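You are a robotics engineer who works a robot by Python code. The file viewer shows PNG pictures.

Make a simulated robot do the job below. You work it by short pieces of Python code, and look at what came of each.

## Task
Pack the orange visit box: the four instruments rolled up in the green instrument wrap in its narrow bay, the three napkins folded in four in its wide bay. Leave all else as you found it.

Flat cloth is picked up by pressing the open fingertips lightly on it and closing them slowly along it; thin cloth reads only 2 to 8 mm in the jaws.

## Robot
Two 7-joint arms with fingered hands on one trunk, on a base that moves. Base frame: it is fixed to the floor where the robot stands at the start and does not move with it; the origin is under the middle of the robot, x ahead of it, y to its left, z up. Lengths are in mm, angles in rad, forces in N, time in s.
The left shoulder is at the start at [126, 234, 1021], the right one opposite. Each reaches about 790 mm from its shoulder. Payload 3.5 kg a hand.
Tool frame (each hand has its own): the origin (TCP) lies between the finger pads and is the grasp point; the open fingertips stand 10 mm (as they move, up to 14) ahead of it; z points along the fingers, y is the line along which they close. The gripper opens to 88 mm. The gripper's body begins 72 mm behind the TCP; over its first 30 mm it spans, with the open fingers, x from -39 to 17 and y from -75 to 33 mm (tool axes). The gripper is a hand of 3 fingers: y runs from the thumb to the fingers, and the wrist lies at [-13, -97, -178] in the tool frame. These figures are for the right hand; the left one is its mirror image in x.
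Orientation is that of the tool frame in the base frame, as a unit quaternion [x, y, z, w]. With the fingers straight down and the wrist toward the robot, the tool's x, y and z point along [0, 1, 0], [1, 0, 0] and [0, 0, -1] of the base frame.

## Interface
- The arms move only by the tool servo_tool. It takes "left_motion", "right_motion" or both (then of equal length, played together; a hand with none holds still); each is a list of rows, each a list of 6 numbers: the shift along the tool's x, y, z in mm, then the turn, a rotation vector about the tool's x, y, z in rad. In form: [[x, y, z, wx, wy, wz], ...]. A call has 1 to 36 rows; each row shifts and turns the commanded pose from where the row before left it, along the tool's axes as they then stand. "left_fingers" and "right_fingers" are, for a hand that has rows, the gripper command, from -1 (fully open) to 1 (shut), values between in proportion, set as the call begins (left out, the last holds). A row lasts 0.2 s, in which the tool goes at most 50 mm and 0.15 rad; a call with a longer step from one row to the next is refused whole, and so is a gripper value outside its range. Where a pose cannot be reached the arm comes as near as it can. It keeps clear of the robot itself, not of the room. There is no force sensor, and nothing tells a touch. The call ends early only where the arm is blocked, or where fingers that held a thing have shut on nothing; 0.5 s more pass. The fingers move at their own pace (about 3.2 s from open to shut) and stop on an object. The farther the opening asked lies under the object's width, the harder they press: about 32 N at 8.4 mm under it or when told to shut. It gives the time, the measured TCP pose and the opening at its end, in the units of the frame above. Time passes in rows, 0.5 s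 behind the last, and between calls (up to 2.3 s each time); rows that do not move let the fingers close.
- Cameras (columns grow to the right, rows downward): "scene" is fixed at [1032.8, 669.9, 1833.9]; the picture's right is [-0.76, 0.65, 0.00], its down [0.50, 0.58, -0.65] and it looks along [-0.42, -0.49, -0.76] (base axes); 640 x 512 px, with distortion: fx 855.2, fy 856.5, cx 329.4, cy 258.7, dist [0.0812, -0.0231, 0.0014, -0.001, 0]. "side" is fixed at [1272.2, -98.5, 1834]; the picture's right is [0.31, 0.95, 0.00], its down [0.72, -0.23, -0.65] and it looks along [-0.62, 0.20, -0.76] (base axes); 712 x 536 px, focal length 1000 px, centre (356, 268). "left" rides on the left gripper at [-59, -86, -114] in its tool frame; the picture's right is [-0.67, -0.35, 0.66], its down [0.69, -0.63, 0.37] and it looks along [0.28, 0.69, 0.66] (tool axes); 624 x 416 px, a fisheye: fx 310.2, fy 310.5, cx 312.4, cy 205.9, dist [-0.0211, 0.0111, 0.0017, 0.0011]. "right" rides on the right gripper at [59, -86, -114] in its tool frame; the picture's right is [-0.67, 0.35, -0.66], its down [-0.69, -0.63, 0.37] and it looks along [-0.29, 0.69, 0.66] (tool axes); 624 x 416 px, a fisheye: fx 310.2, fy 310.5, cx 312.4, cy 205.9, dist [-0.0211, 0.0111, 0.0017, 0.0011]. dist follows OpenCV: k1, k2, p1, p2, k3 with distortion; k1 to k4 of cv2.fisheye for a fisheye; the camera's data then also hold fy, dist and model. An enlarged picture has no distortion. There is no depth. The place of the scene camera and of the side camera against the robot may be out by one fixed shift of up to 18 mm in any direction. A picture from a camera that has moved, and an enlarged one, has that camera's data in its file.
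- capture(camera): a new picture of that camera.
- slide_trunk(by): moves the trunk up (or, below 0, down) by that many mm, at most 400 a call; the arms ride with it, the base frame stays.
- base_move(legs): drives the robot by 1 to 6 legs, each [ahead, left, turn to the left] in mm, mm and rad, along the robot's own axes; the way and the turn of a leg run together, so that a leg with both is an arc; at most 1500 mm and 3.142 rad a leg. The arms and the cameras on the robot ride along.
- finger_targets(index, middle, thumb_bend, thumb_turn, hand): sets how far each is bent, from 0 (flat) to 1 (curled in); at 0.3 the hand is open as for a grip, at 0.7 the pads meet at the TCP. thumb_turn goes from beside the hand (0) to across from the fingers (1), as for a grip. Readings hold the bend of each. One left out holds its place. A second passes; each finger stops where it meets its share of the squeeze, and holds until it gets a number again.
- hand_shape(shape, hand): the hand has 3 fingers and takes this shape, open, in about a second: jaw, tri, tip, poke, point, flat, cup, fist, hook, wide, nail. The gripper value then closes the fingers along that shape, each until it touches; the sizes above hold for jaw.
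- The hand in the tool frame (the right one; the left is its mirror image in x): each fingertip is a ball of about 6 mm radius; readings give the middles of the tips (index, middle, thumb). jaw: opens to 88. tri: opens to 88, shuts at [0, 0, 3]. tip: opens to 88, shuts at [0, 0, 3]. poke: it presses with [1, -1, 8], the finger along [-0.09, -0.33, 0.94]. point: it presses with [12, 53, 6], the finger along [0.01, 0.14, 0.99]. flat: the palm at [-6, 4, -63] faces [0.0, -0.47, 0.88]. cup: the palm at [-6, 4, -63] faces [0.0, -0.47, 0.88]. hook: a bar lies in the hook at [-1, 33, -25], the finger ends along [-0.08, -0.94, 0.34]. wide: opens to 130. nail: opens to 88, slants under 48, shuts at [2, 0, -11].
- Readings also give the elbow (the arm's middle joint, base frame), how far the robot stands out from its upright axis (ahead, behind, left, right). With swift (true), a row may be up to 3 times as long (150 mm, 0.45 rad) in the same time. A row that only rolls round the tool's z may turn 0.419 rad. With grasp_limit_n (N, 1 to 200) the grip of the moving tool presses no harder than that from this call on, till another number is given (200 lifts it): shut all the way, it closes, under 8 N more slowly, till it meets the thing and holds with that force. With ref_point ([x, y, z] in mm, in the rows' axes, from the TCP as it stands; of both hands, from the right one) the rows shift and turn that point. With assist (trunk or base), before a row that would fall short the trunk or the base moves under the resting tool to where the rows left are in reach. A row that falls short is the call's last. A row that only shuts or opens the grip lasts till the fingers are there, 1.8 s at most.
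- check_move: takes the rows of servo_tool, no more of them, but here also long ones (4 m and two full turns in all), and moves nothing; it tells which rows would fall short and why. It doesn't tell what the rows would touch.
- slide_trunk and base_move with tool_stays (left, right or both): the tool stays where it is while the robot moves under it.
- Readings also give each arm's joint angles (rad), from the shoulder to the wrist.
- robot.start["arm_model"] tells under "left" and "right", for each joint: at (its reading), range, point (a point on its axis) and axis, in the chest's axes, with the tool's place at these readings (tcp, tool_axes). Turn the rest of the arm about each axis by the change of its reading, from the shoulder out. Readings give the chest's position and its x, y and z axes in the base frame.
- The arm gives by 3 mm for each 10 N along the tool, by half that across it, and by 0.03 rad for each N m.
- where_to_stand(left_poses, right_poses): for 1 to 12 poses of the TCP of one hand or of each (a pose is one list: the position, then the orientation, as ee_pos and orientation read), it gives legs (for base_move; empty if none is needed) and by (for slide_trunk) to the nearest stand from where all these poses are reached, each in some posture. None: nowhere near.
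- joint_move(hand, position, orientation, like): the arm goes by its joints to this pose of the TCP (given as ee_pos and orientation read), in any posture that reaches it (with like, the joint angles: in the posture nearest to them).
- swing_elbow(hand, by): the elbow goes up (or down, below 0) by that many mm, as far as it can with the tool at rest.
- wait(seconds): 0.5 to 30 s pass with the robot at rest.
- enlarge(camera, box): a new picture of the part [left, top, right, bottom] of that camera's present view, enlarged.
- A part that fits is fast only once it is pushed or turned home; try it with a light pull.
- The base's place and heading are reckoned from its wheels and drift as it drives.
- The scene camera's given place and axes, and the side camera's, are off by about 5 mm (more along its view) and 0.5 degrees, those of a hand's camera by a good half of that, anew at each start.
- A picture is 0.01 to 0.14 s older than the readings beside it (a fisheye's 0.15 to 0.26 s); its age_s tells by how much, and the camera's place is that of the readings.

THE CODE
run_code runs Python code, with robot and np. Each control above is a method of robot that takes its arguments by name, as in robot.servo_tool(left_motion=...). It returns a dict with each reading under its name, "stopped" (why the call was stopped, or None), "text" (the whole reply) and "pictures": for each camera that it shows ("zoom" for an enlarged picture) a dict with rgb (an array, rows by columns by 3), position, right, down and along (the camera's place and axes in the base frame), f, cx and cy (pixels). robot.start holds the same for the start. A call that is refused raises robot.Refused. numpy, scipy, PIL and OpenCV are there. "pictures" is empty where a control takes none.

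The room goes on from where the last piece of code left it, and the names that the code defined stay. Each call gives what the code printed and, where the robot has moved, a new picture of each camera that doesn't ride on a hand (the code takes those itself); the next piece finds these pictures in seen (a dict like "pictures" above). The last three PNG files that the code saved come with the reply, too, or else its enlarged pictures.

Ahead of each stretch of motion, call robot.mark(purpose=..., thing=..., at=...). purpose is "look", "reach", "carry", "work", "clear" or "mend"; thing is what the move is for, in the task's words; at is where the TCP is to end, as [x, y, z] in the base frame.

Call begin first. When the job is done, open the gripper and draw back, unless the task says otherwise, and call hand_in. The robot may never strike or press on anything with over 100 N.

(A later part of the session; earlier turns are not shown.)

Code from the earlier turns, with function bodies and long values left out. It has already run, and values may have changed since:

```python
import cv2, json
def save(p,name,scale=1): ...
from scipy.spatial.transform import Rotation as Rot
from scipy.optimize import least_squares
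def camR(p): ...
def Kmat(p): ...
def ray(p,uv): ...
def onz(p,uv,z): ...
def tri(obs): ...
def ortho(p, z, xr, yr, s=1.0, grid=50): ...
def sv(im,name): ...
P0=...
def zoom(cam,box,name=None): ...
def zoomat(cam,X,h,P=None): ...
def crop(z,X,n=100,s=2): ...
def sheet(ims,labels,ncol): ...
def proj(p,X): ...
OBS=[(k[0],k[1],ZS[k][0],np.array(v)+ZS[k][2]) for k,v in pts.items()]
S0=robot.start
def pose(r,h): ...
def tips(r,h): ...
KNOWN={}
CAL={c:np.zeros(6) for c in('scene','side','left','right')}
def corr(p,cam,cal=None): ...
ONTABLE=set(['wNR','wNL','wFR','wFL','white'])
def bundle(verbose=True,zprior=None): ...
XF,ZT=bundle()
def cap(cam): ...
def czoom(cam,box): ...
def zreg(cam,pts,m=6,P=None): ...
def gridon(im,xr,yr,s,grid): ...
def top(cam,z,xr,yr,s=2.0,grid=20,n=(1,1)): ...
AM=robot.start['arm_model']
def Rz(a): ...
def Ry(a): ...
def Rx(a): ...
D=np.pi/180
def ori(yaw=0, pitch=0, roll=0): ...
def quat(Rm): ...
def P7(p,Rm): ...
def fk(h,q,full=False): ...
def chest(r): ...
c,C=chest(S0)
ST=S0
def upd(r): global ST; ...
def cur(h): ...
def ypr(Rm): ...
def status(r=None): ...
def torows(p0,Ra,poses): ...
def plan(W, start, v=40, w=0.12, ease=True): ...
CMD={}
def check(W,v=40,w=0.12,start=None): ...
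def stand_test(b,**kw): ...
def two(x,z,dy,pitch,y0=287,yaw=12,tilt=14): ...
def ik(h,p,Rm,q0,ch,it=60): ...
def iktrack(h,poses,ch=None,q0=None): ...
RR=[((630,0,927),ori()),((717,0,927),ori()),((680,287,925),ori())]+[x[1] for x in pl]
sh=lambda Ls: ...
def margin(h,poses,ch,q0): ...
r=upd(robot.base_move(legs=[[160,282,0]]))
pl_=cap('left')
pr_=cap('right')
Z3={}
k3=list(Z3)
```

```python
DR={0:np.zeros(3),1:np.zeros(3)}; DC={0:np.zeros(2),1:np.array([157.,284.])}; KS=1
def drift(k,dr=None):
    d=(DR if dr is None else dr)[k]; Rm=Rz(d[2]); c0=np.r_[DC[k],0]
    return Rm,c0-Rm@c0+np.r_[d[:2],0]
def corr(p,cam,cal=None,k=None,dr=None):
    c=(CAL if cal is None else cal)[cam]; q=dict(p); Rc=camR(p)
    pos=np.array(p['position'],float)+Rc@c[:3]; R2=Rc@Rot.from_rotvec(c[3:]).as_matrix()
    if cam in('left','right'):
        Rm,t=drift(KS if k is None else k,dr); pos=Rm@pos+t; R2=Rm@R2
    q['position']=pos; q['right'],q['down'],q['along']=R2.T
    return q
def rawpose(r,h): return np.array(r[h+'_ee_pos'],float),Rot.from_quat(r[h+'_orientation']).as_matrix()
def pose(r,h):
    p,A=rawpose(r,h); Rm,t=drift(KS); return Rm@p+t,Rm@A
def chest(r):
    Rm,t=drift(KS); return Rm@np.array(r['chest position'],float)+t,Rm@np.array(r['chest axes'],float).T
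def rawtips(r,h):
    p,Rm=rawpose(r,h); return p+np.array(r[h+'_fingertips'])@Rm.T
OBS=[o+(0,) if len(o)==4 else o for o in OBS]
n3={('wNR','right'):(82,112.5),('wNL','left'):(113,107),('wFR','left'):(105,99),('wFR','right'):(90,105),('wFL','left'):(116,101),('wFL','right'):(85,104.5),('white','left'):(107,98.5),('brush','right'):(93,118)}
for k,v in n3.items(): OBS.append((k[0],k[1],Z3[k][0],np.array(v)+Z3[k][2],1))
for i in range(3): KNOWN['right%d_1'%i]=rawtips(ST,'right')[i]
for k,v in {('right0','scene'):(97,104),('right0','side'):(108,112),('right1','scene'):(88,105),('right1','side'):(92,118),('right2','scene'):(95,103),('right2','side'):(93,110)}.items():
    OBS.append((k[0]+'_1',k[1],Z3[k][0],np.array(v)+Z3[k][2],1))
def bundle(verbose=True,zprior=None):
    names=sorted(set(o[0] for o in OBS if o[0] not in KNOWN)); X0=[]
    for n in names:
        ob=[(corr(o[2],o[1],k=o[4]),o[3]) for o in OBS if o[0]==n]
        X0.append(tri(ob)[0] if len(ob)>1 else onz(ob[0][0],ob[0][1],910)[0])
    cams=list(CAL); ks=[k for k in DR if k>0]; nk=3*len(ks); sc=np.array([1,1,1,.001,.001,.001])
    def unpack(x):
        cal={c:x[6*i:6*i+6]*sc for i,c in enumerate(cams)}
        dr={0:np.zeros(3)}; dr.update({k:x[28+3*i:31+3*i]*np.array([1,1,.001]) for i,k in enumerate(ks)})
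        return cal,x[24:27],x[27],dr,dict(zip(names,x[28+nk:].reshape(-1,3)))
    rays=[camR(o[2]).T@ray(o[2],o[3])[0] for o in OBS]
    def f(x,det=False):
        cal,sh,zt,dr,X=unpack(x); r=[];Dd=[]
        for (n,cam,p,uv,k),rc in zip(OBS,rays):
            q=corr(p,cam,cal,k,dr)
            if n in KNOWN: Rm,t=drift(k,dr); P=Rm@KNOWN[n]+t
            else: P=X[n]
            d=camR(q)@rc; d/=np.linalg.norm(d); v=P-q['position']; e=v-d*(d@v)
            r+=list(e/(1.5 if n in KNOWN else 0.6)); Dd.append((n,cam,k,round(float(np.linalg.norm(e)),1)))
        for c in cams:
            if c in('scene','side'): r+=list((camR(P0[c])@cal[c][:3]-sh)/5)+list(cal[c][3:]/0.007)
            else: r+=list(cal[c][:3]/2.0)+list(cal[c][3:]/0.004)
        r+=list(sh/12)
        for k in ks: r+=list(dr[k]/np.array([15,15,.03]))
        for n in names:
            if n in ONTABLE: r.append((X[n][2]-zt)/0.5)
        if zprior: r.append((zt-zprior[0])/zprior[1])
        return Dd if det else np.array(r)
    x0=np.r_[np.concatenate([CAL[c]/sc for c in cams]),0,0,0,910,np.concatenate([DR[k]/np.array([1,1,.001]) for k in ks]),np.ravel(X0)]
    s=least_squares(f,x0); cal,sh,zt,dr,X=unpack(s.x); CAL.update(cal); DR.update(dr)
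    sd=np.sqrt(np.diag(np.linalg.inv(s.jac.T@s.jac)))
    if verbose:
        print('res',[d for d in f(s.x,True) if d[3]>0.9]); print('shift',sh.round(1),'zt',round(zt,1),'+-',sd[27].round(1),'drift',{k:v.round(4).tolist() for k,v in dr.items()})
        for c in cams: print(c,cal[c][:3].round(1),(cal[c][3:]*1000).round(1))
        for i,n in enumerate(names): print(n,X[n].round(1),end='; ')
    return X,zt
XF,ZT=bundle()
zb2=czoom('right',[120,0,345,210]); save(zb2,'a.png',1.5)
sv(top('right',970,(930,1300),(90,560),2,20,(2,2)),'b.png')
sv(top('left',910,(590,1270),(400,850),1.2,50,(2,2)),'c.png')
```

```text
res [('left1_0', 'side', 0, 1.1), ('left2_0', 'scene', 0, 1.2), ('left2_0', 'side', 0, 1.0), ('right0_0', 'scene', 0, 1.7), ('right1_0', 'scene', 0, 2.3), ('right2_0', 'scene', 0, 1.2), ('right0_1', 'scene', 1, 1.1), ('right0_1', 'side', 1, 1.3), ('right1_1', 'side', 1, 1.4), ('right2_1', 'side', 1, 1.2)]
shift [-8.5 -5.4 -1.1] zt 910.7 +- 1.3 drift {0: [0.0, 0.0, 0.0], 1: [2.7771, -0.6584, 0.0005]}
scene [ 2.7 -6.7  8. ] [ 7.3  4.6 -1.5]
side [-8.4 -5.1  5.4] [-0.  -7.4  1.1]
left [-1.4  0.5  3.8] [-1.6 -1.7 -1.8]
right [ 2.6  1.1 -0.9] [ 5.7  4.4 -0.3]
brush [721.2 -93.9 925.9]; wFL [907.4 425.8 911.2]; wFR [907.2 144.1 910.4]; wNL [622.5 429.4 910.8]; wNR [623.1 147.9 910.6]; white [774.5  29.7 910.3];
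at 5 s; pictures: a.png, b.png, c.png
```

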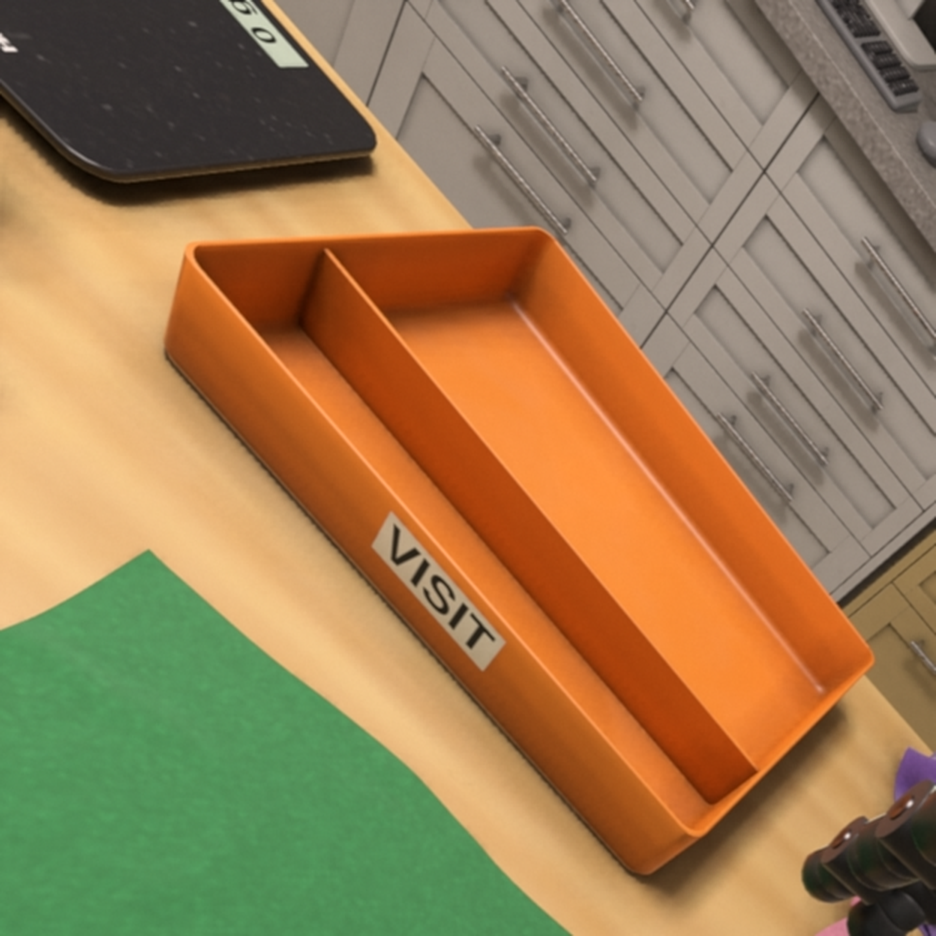

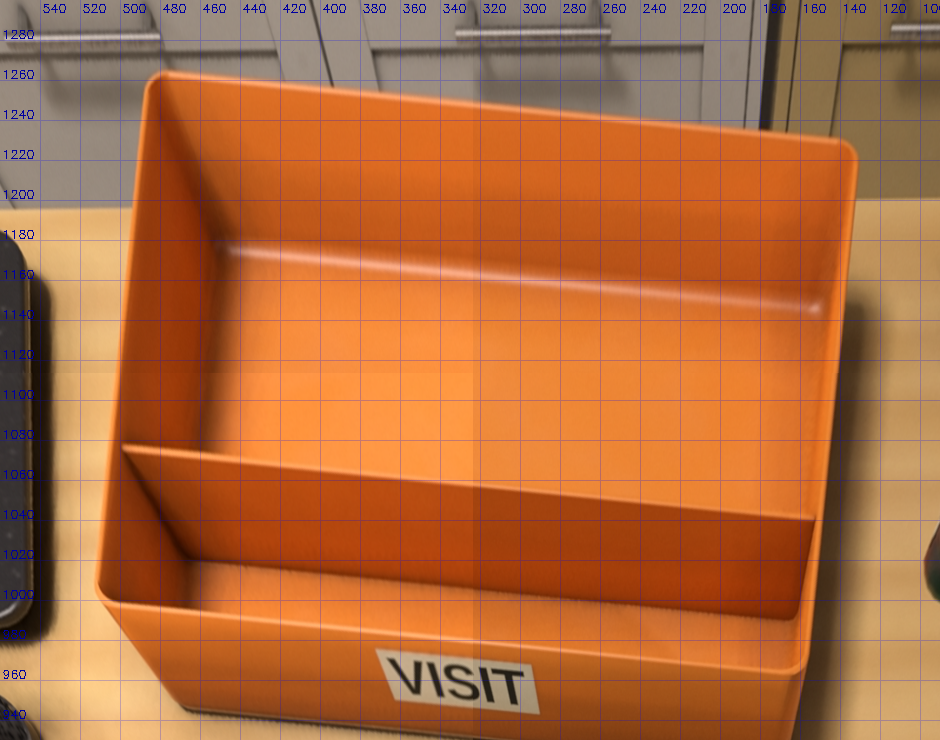

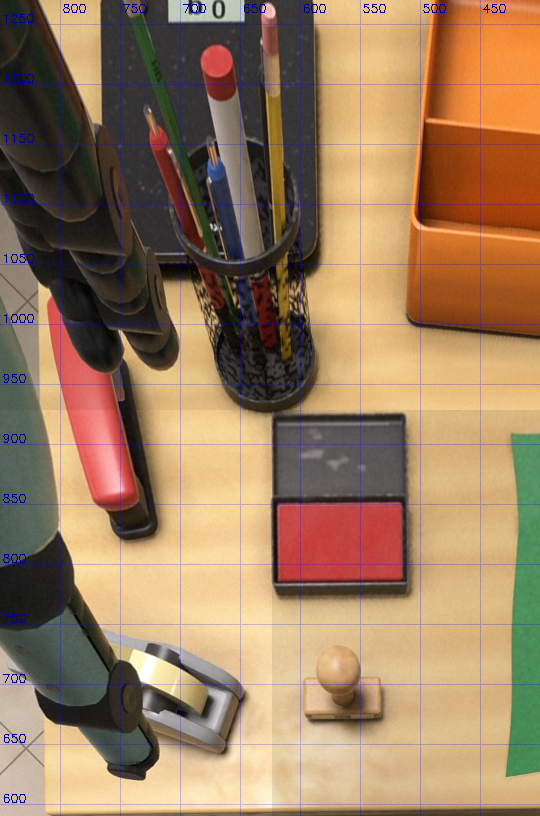

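```python
def gv(w): return float(np.clip(1-2*w/88.,-1,1))
def move(W,v=40,w=0.12,lf=None,rf=None,lim=None,ease=True,pad=0,usecmd=True,chk=False,quiet=False,**kw):
    st={h:(CMD[h] if usecmd and h in CMD else cur(h)) for h in W}
    out,rows=plan(W,st,v,w,ease)
    for h in W: rows[h]+= [[0.]*6]*pad
    n=len(rows[list(W)[0]])
    if chk: print(n,'rows;',robot.check_move(**{h+'_motion':rows[h][:36] for h in W})['text']); return
    for i in range(0,n,36):
        a={h+'_motion':rows[h][i:i+36] for h in W}
        if i==0:
            if lf is not None: a['left_fingers']=lf
            if rf is not None: a['right_fingers']=rf
            if lim is not None: a['grasp_limit_n']=lim
        r=upd(robot.servo_tool(**a,**kw))
        if r['stopped']: break
    for h in W:
        CMD[h]=(np.array(W[h][-1][0],float),W[h][-1][1]); p,A=cur(h)
        if not quiet or r['stopped']: print(h,n,'rows ->',p.round(1).tolist(),ypr(A),'err',(p-CMD[h][0]).round(1).tolist(),'w',r[h+'_width'],'bend',list(r[h+'_bend']),'elb',list(r[h+'_elbow']))
        if r['stopped']: CMD.pop(h)
    if r['stopped']: print('STOPPED',r['stopped']); raise RuntimeError(r['stopped'])
    extra=[l for l in r['text'].split('\n') if not l.startswith(('time_s','left_','right_','trunk tr','robot x','stands out','chest '))]
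    if extra: print(extra)
    return r
W=dict(right=[((690,60,1100),ori(1,0)),((680,5,1000),ori(2,0))])
move(W,chk=True)
print(check(dict(right=W['right']+[((630,0,927),ori(2.5,0)),((630,0,980),ori(2.5,0)),((745,287,980),ori()),((745,287,921),ori()),((717,0,980),ori()),((717,0,927),ori()),((676,287,921),ori())])))
robot.mark(purpose='reach',thing='instruments',at=[680,5,1000])
r=move(W,rf=gv(19)); print(r['right_fingertips'],r['right_joint angles'])
```

```text
8 rows; every row is in reach
right fingertips at the last pose, as now bent (base frame): [[725.0, 11.0, 999.0], [726.0, -3.0, 998.0], [626.0, 2.0, 1000.0]]
every row is in reach
right fingertips at the last pose, as now bent (base frame): [[721.0, 291.0, 921.0], [722.0, 277.0, 920.0], [622.0, 286.0, 921.0]]
right 8 rows -> [680.0, 3.7, 999.9] [2.0, -0.1, 0.2] err [0.0, -1.3, -0.1] w 19.7 bend [0.62, 0.61, 0.61, 1.0] elb [372.1, -207.0, 1233.0]
["right joints allow a turn about the tool's z of: [6.109, -0.349]"]
[[4.5, 15.1, 2.8], [-8.9, 16.5, 2.4], [-0.3, -15.8, 1.6]] [1.794, 1.55, -1.606, 2.08, -2.218, 1.131, -2.389]
at 7 s; pictures: scene, side
```

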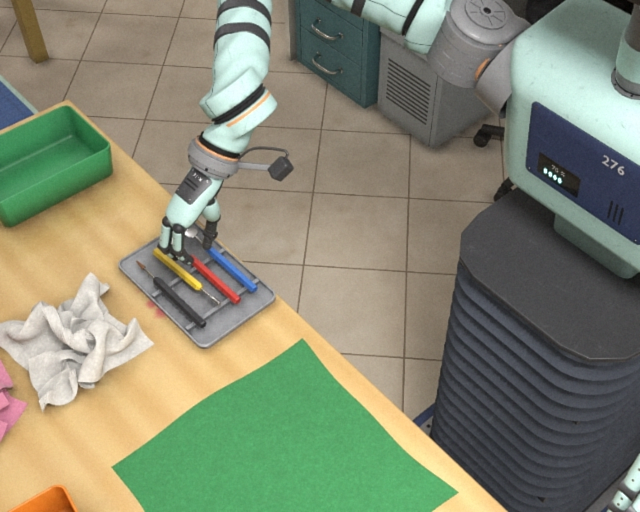

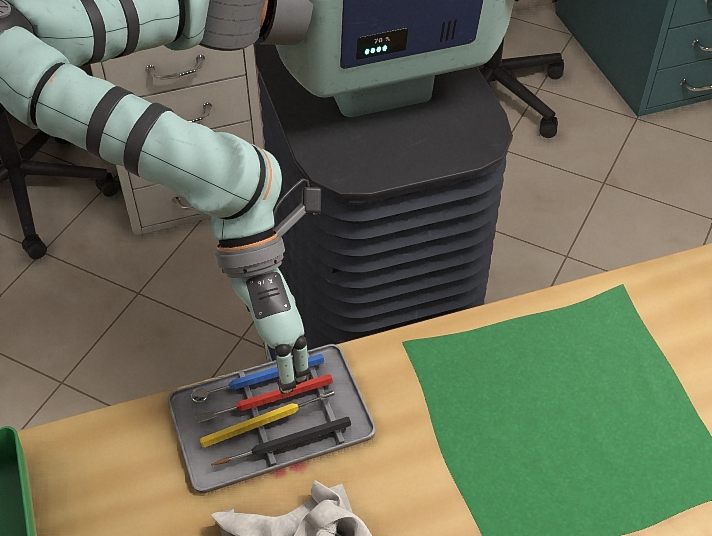

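```python
def box3(X,d): return np.array([[X[0]+a*d[0],X[1]+b*d[1],X[2]+c*d[2]] for a in(-1,1) for b in(-1,1) for c in(-1,1)])
def mark_pts(z,pts,rad=None,col=(255,0,0)):
    im=np.ascontiguousarray(np.asarray(z['rgb']).astype(np.uint8)).copy()
    for X,uv in zip(pts,proj(z,pts)):
        rr=3 if rad is None else int(rad*z['f']/((np.array(X)-z['position'])@z['along']))
        cv2.circle(im,(int(round(uv[0])),int(round(uv[1]))),rr,col,1,cv2.LINE_AA)
    return im
def hcat(ims):
    H=max(i.shape[0] for i in ims); return np.hstack([np.pad(i,((0,H-i.shape[0]),(0,4),(0,0))) for i in ims])
T=tips(ST,'right'); p,_=cur('right')
za=zreg('scene',box3(p+[0,0,15],(35,20,30))); zb=zreg('side',box3(p+[0,0,15],(35,20,30)))
sv(hcat([mark_pts(za,T,6),mark_pts(zb,T,6)]),'a.png')
pr_=cap('right'); sv(cv2.resize(mark_pts(pr_,T,None),None,fx=1.6,fy=1.6),'b.png')
sv(hcat([top('right',926.5,(600,760),(-130,100),3,20,(2,2)),top('side',926.5,(600,760),(-130,100),3,20)]),'c.png')
```

```text
at 7 s; pictures: a.png, b.png, c.png
```

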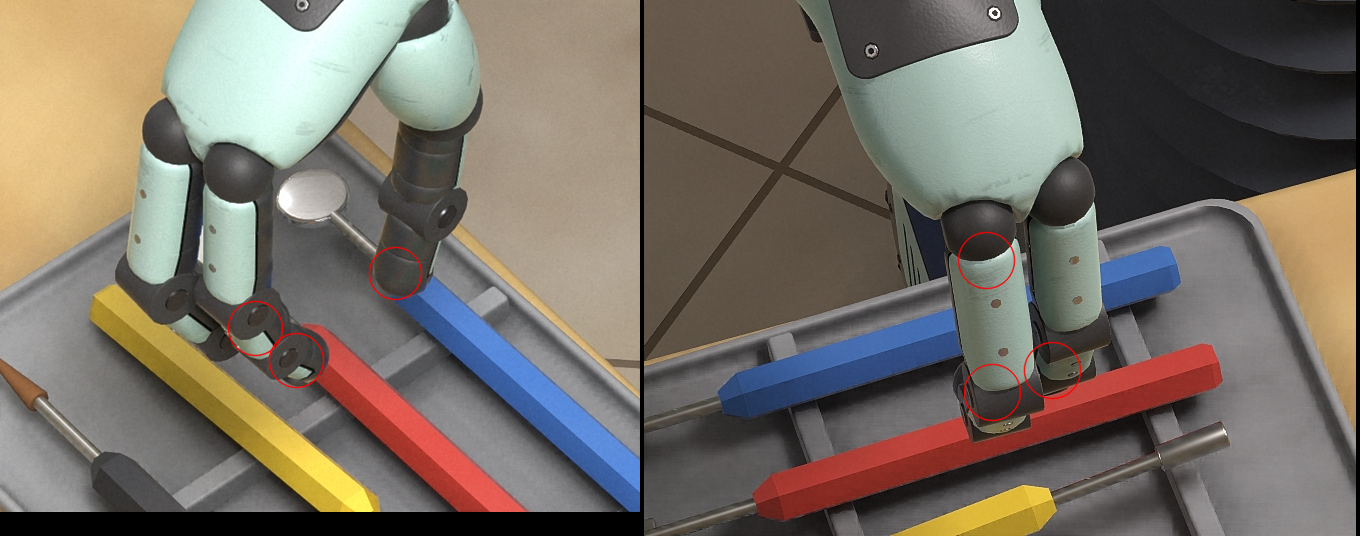

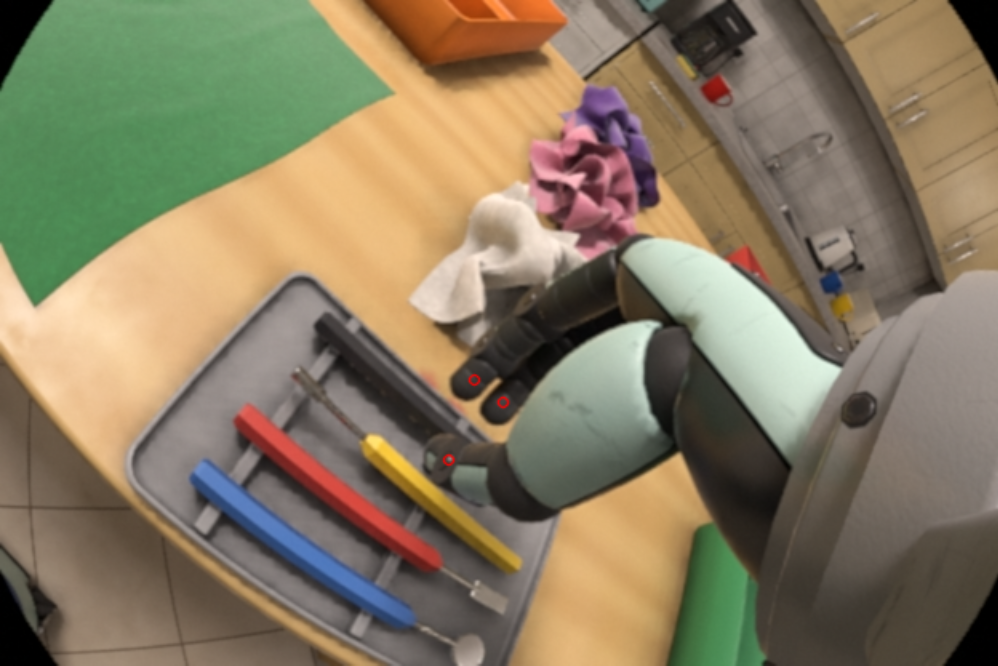

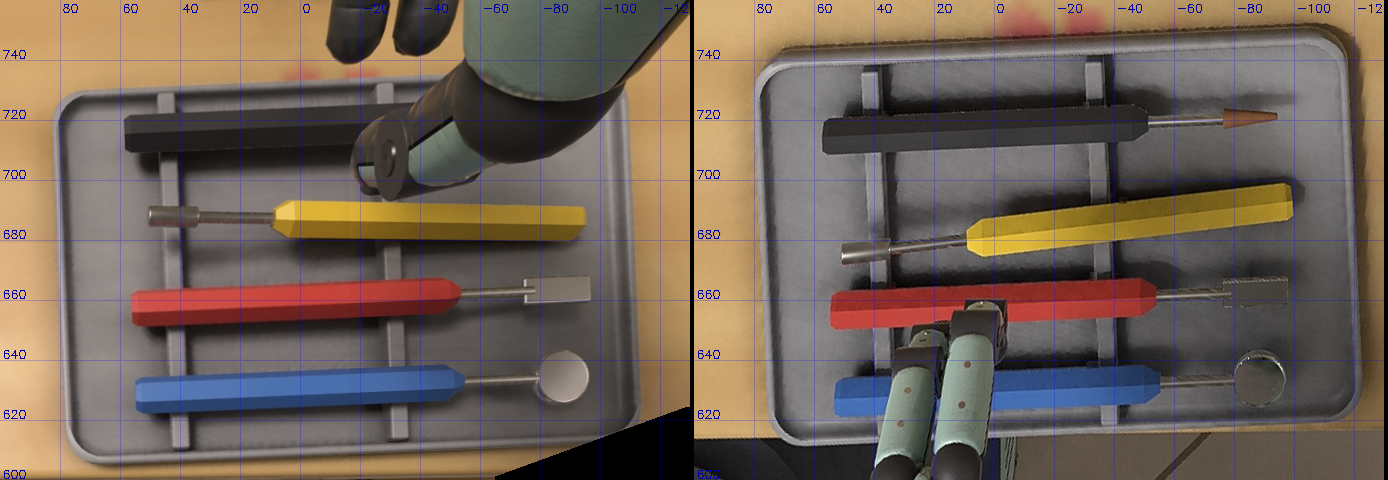

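```python
def hold(hs,n=1,lf=None,rf=None,lim=None,quiet=False):
    a={h+'_motion':[[0.]*6]*n for h in hs}
    if lf is not None: a['left_fingers']=lf
    if rf is not None: a['right_fingers']=rf
    if lim is not None: a['grasp_limit_n']=lim
    r=upd(robot.servo_tool(**a))
    if not quiet:
        for h in hs: p,A=cur(h); print(h,'grip',p.round(1).tolist(),'w',r[h+'_width'],'bend',list(r[h+'_bend']),'tips',np.array(r[h+'_fingertips']).tolist(),'t',r['time_s'],r['stopped'])
    return r
robot.mark(purpose='reach',thing='black instrument',at=[717.5,5,926.5])
O=ori(2.3,0)
move(dict(right=[((717.5,6,955),O),((717.5,6,926.5),O)]),v=[30,12])
r=hold(['right'],1,rf=1,lim=8)
p,_=cur('right'); T=tips(ST,'right')
sv(hcat([mark_pts(zreg('scene',box3(p,(35,40,20))),T,6),mark_pts(zreg('right',box3(p,(30,30,15))),T,None)]),'a.png')
```

```text
right 6 rows -> [717.0, 5.3, 927.5] [2.5, 0.1, 0.2] err [-0.5, -0.7, 1.0] w 19.7 bend [0.62, 0.61, 0.61, 1.0] elb [411.0, -191.0, 1205.0]
["right joints allow a turn about the tool's z of: [6.109, -0.349]"]
right grip [716.9, 5.3, 927.4] w 5.8 bend [0.71, 0.71, 0.75, 1.0] tips [[5.1, 6.1, 1.6], [-7.9, 4.7, 2.2], [-0.3, -3.7, -0.3]] t 10.4 None
at 10 s; pictures: scene, side, a.png
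```

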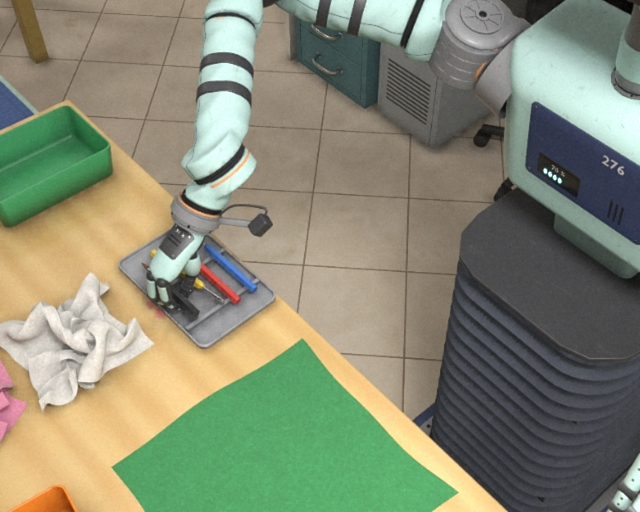

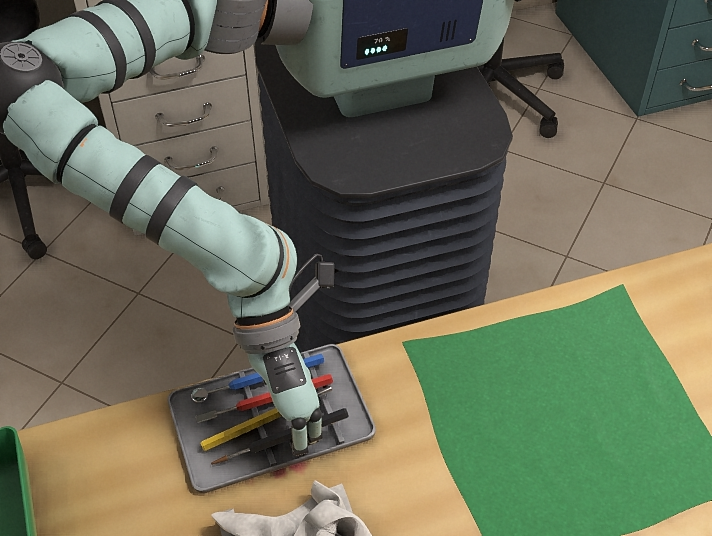

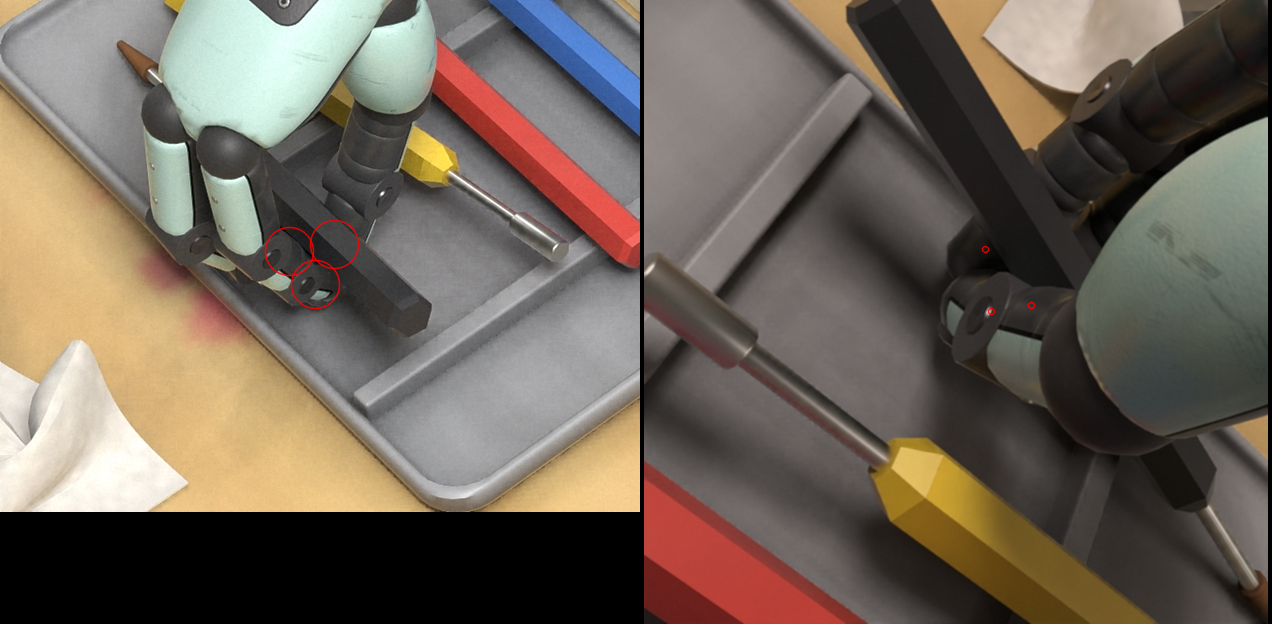

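```python
za=zreg('scene',box3((715,-15,935),(25,85,12))); zb=zreg('side',box3((715,-15,935),(25,85,12))); zc=zreg('right',box3((715,-15,935),(15,85,12)))
sv(hcat([za['rgb'],zb['rgb']]),'a.png'); sv(zc['rgb'],'b.png')
```

```text
at 10 s; pictures: a.png, b.png
```

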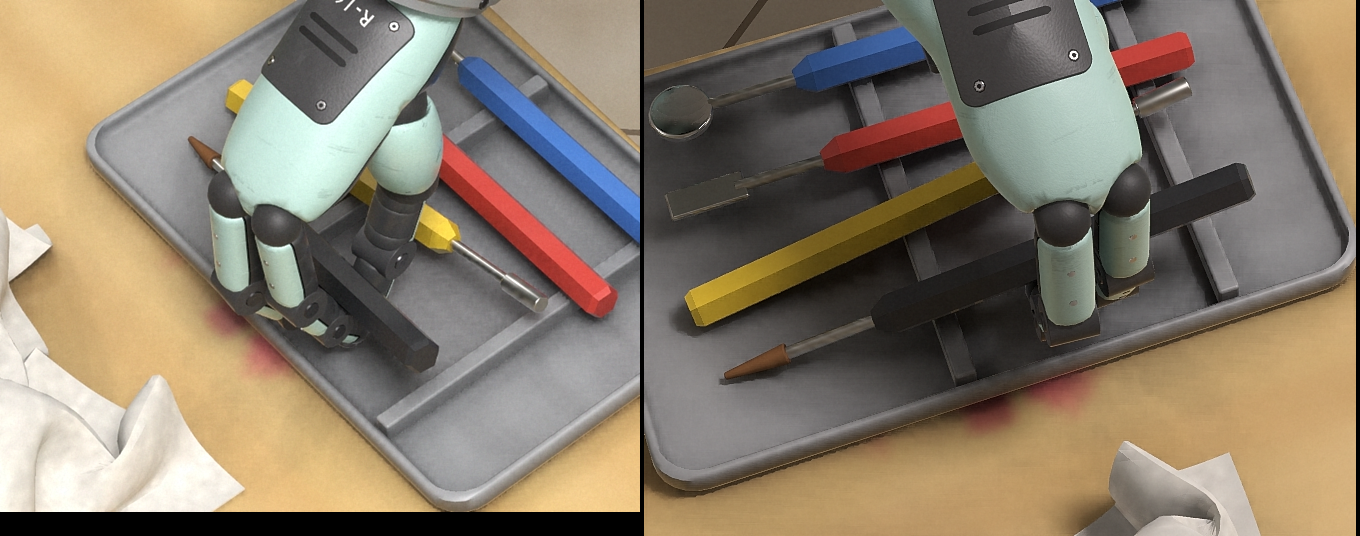

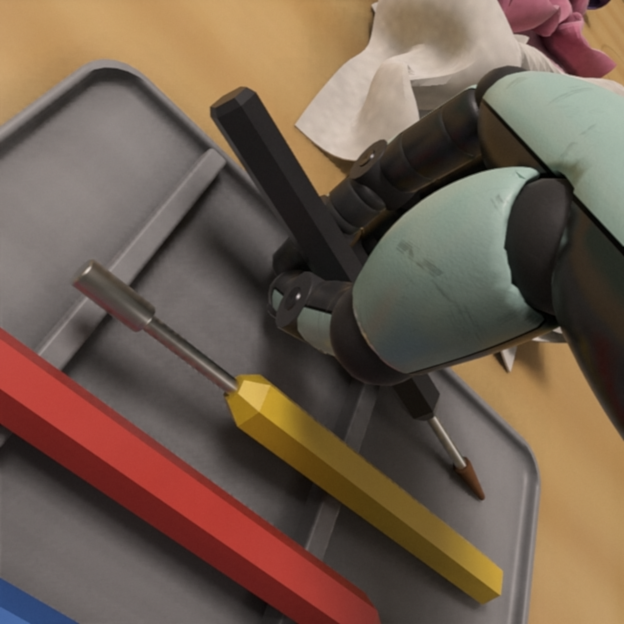

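```python
print('tip',tri([(za,(191,139)),(zb,(726-644,378)),(zc,(482,497))]))
print('butt',tri([(za,(428,357)),(zb,(1247-644,182)),(zc,(232,101))]))
print('neck',tri([(zb,(875-644,320)),(zc,(428,415))]))
print('yellow tip',tri([(za,(541,305)),(zb,(1188-644,88)),(zc,(84,274))]))
print('yellow neck',tri([(za,(454,245)),(zc,(236,386))]))
print('yellow butt',tri([(zb,(692-644,311)),(zc,(491,587))]))
```

```text
tip (array([714.85148503, -92.87151255, 915.93183256]), [0.8, 1.1, 1.6])
butt (array([719.58706626,  52.99922461, 951.80302882]), [0.9, 1.1, 0.8])
neck (array([715.92711822, -51.30504462, 925.98342579]), [0.8, 0.8])
yellow tip (array([676.20748823,  48.76574314, 936.42601118]), [0.2, 0.5, 0.5])
yellow neck (array([681.25242229,   9.76315719, 932.82268303]), [0.1, 0.1])
yellow butt (array([693.20746719, -98.37235268, 919.25089131]), [0.1, 0.1])
at 10 s; pictures: none, as the robot has not moved
```

```python
robot.mark(purpose='mend',thing='black instrument',at=[717.5,3,929])
O=ori(2.3,-3)
move(dict(right=[((717.5,4,928.8),O)]),v=1.2,rf=gv(20),pad=1)
print(ST['right_fingertips'])
p,_=cur('right'); T=tips(ST,'right'); print(T.round(1))
za=zreg('scene',box3((715,-15,930),(25,85,12))); zb=zreg('side',box3((715,-15,930),(25,85,12))); zc=zreg('right',box3((715,-15,930),(15,85,12)))
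sv(hcat([za['rgb'],zb['rgb']]),'a.png'); sv(hcat([zc['rgb'],mark_pts(zreg('right',box3(p,(20,15,10))),T)]),'b.png')
```

```text
right 5 rows -> [716.2, 3.1, 930.2] [2.4, -3.2, 0.0] err [-1.3, -0.9, 1.4] w 20.7 bend [0.61, 0.61, 0.61, 1.0] elb [404.0, -196.0, 1203.0]
["right joints allow a turn about the tool's z of: [6.109, -0.349]"]
[[4.8, 16.3, 2.8], [-9.2, 16.0, 2.5], [-0.1, -16.1, 2.7]]
[[732.4   8.6 928.3]
 [732.7  -5.4 928.6]
 [700.3   2.4 926.6]]
at 12 s; pictures: scene, side, a.png, b.png
```

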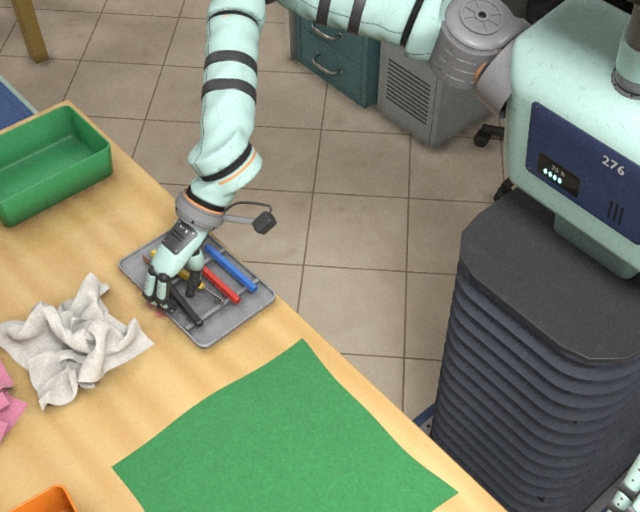

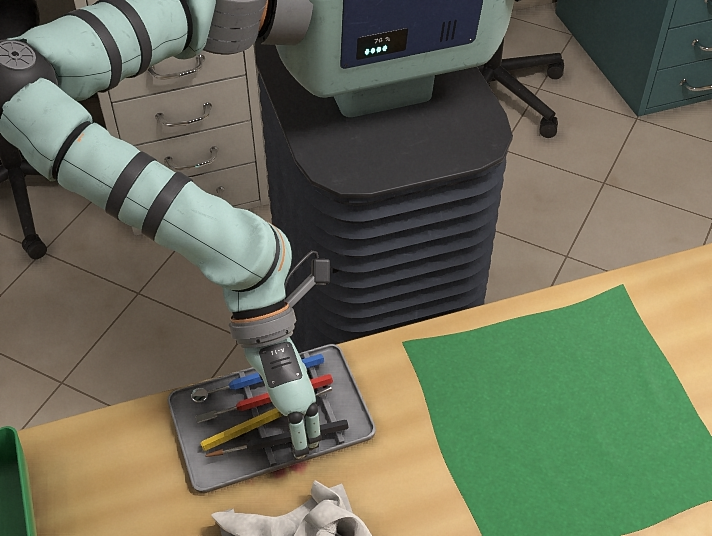

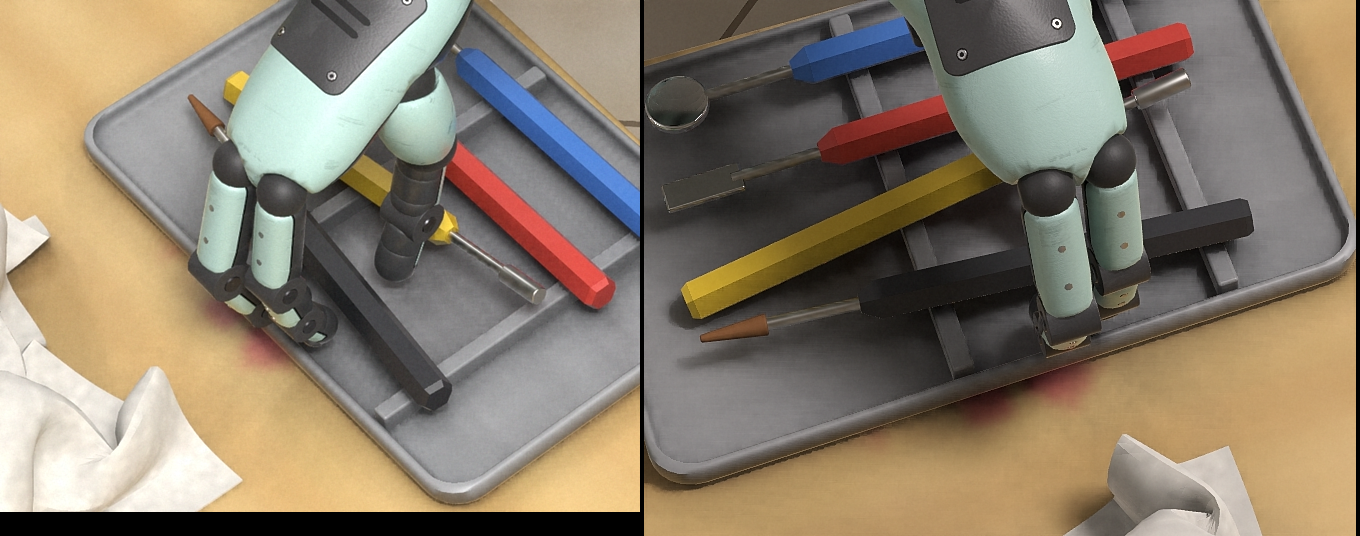

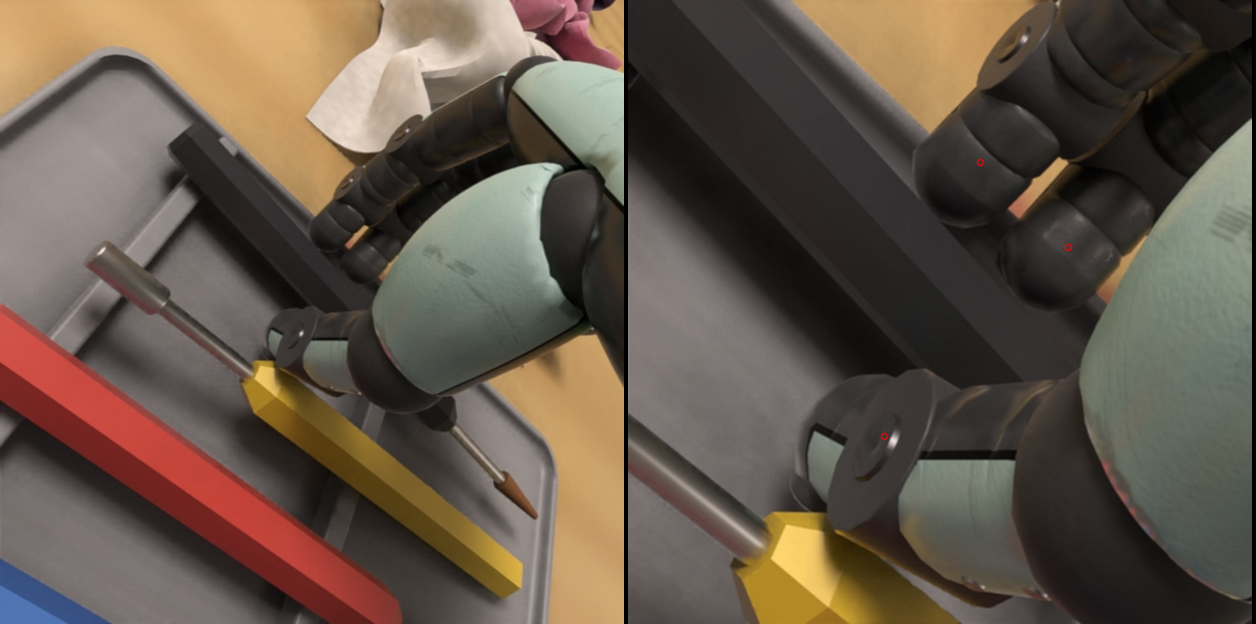

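```python
t1,e1=tri([(za,(190,97)),(zb,(702-644,339)),(zc,(535,517))]); t2,e2=tri([(za,(437,395)),(zb,(1249-644,217)),(zc,(180,137))]); print(t1.round(1),e1,t2.round(1),e2)
d=t2-t1; yaw=-np.degrees(np.arctan2(d[0],d[1])); g=t2-d/np.linalg.norm(d)*55; print(yaw,g)
_move=move
def move(W,**kw):
    kw.setdefault('usecmd',False); return _move(W,**kw)
robot.mark(purpose='reach',thing='black instrument',at=[g[0],g[1],929.3])
O=ori(yaw,-3)
move(dict(right=[((g[0],g[1],929.3),O)]),v=3,w=0.07)
r=hold(['right'],1,rf=1,lim=5)
p,_=cur('right'); T=tips(ST,'right'); print(T.round(1))
za=zreg('scene',box3((715,-15,930),(25,85,12)))
sv(hcat([za['rgb'],mark_pts(zreg('right',box3(p,(30,30,10))),T)]),'a.png')
```

```text
[709.8 -96.6 926.2] [0.3, 0.6, 0.7] [717.9  53.7 927. ] [0.8, 0.8, 1.3]
-3.0994246917796726 [714.94537714  -1.19557583 926.70326875]
right 2 rows -> [715.4, -1.5, 929.1] [-3.1, -3.1, 0.1] err [0.5, -0.3, -0.2] w 20.7 bend [0.61, 0.61, 0.61, 1.0] elb [407.0, -194.0, 1203.0]
["right joints allow a turn about the tool's z of: [5.934, -0.524]"]
right grip [715.3, -1.5, 929.5] w 7.1 bend [0.66, 0.66, 0.66, 1.0] tips [[4.8, 9.6, 4.4], [-8.7, 10.4, 4.1], [0.1, -11.2, 2.6]] t 13.9 None
[[ 7.254e+02  2.800e+00  9.256e+02]
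 [ 7.254e+02 -1.070e+01  9.260e+02]
 [ 7.043e+02 -8.000e-01  9.263e+02]]
at 14 s; pictures: scene, side, a.png
```

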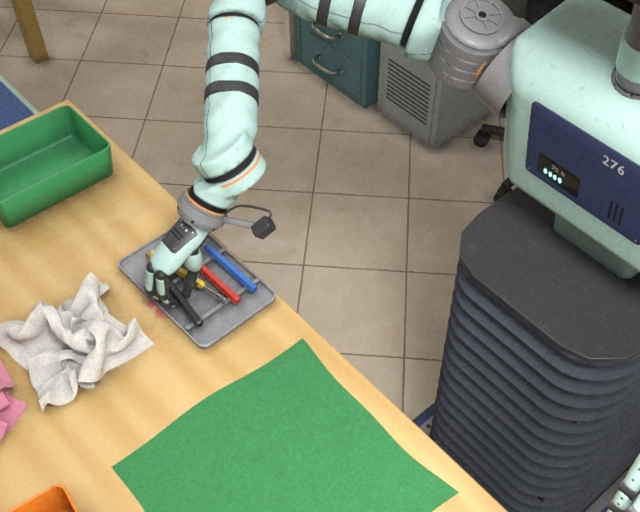

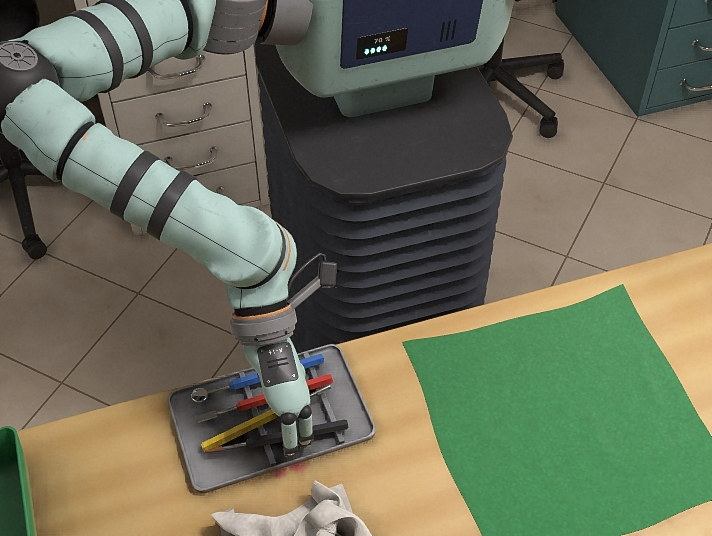

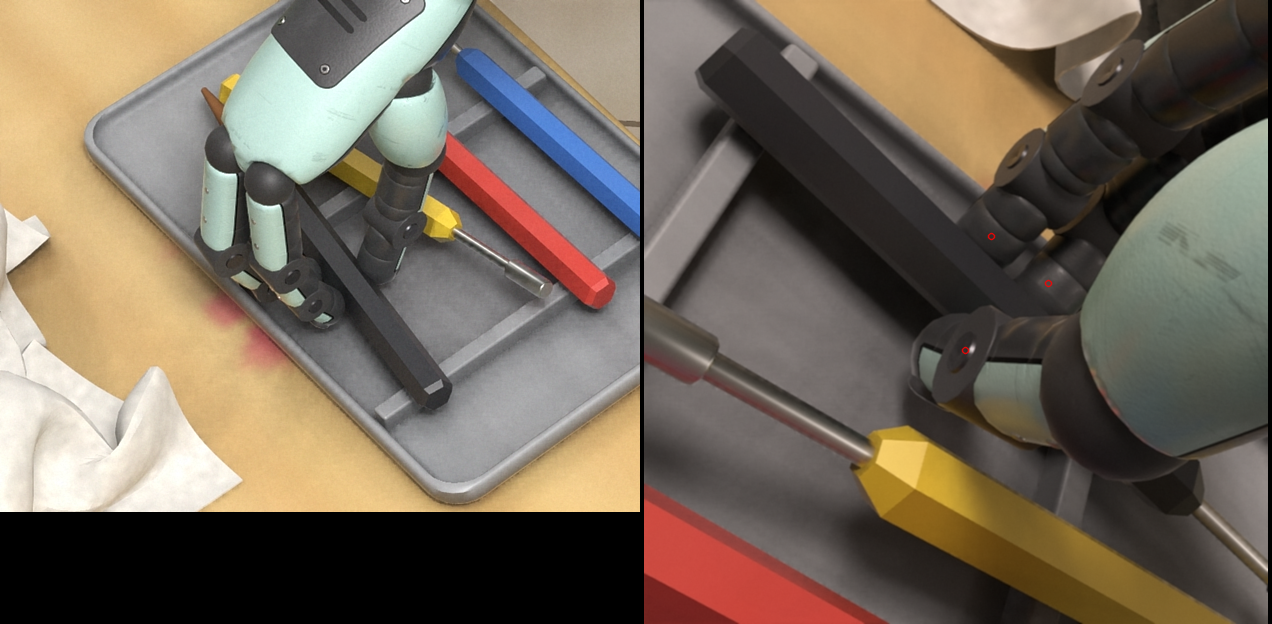

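```python
np.set_printoptions(suppress=True,precision=2)
robot.mark(purpose='carry',thing='black instrument',at=[684,282,922.5])
p,A=cur('right'); O=ori(2,-3)
move(dict(right=[(p+[0,0,22],A),((708,60,975),ori(-1,-3)),((686,255,965),O),((684,282,940),O)]),v=[10,28,40,22])
p,_=cur('right'); T=tips(ST,'right')
za=zreg('scene',box3(p+[0,-20,0],(25,90,12))); zb=zreg('side',box3(p+[0,-20,0],(25,90,12)))
sv(hcat([za['rgb'],zb['rgb']]),'a.png')
```

```text
right 13 rows -> [683.6, 282.0, 939.7] [2.1, -2.7, 0.0] err [-0.4, 0.0, -0.3] w 7.1 bend [0.66, 0.67, 0.67, 1.0] elb [529.0, -5.0, 1205.0]
["right joints allow a turn about the tool's z of: [2.793, -0.873]"]
at 18 s; pictures: scene, side, a.png
```

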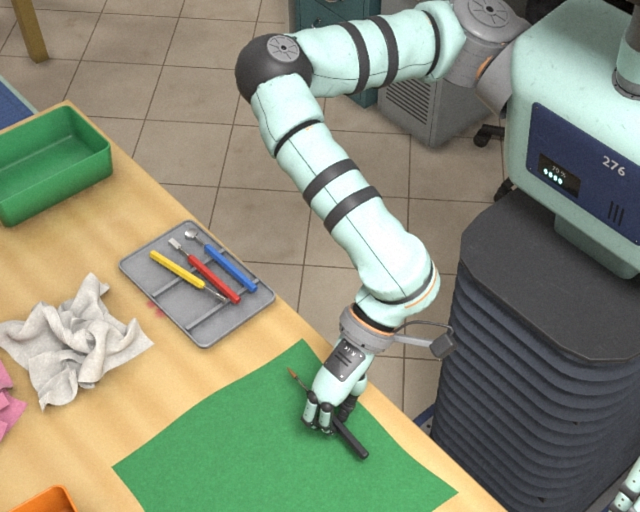

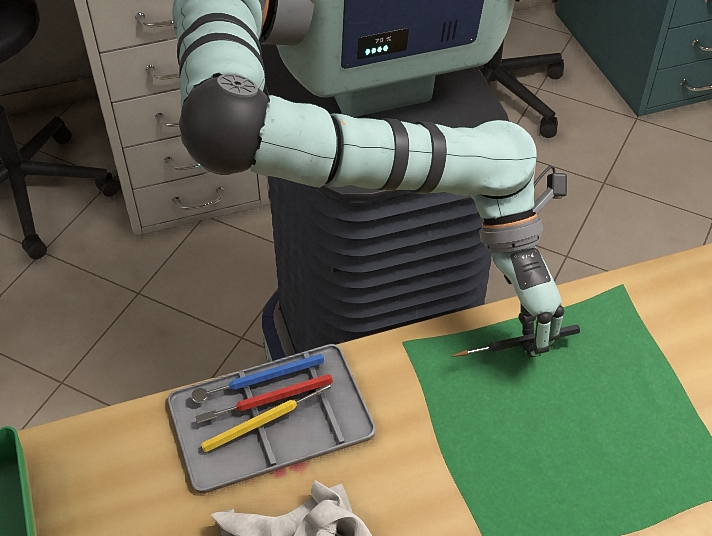

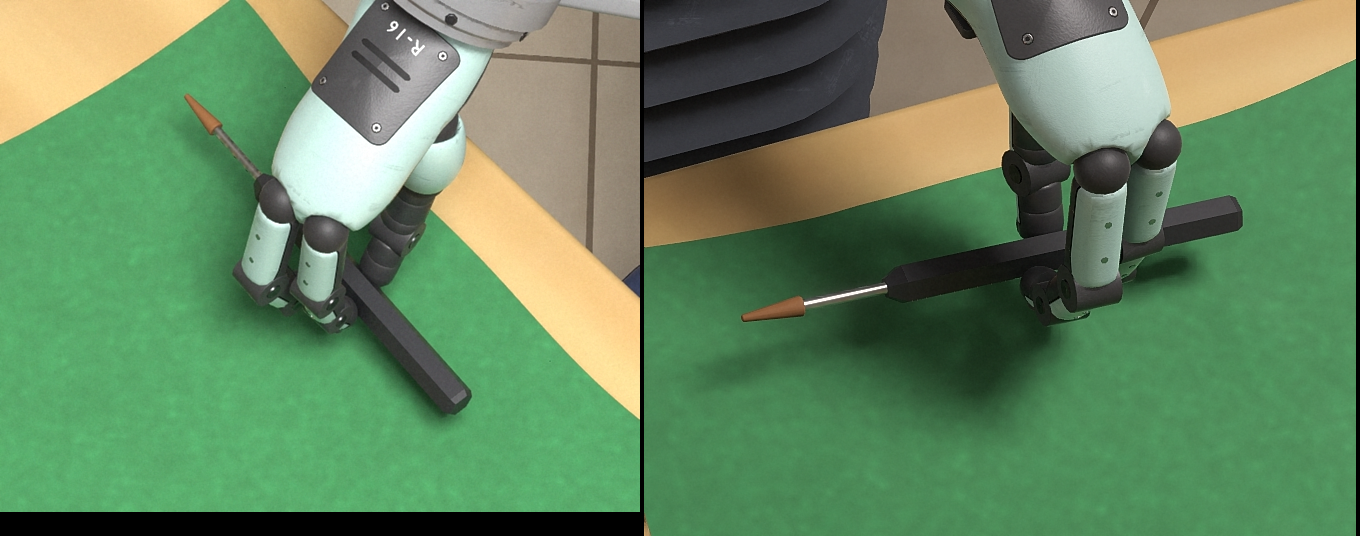

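```python
t1,e1=tri([(za,(187,96)),(zb,(742-644,319))]); t2,e2=tri([(za,(458,402)),(zb,(1240-644,213))]); print(t1,e1,t2,e2)
d=t2-t1; print('yaw',-np.degrees(np.arctan2(d[0],d[1])),'slope',np.degrees(np.arcsin(d[2]/np.linalg.norm(d))))
za=zreg('scene',box3((660,-20,928),(45,85,12))); zb=zreg('side',box3((660,-20,928),(45,85,12)))
sv(hcat([za['rgb'],zb['rgb']]),'a.png')
```

```text
[677.79 186.18 939.47] [0.0, 0.0] [684.56 336.5  937.15] [0.6, 0.6]
yaw -2.5818049250454913 slope -0.885836021971007
at 18 s; pictures: a.png
```

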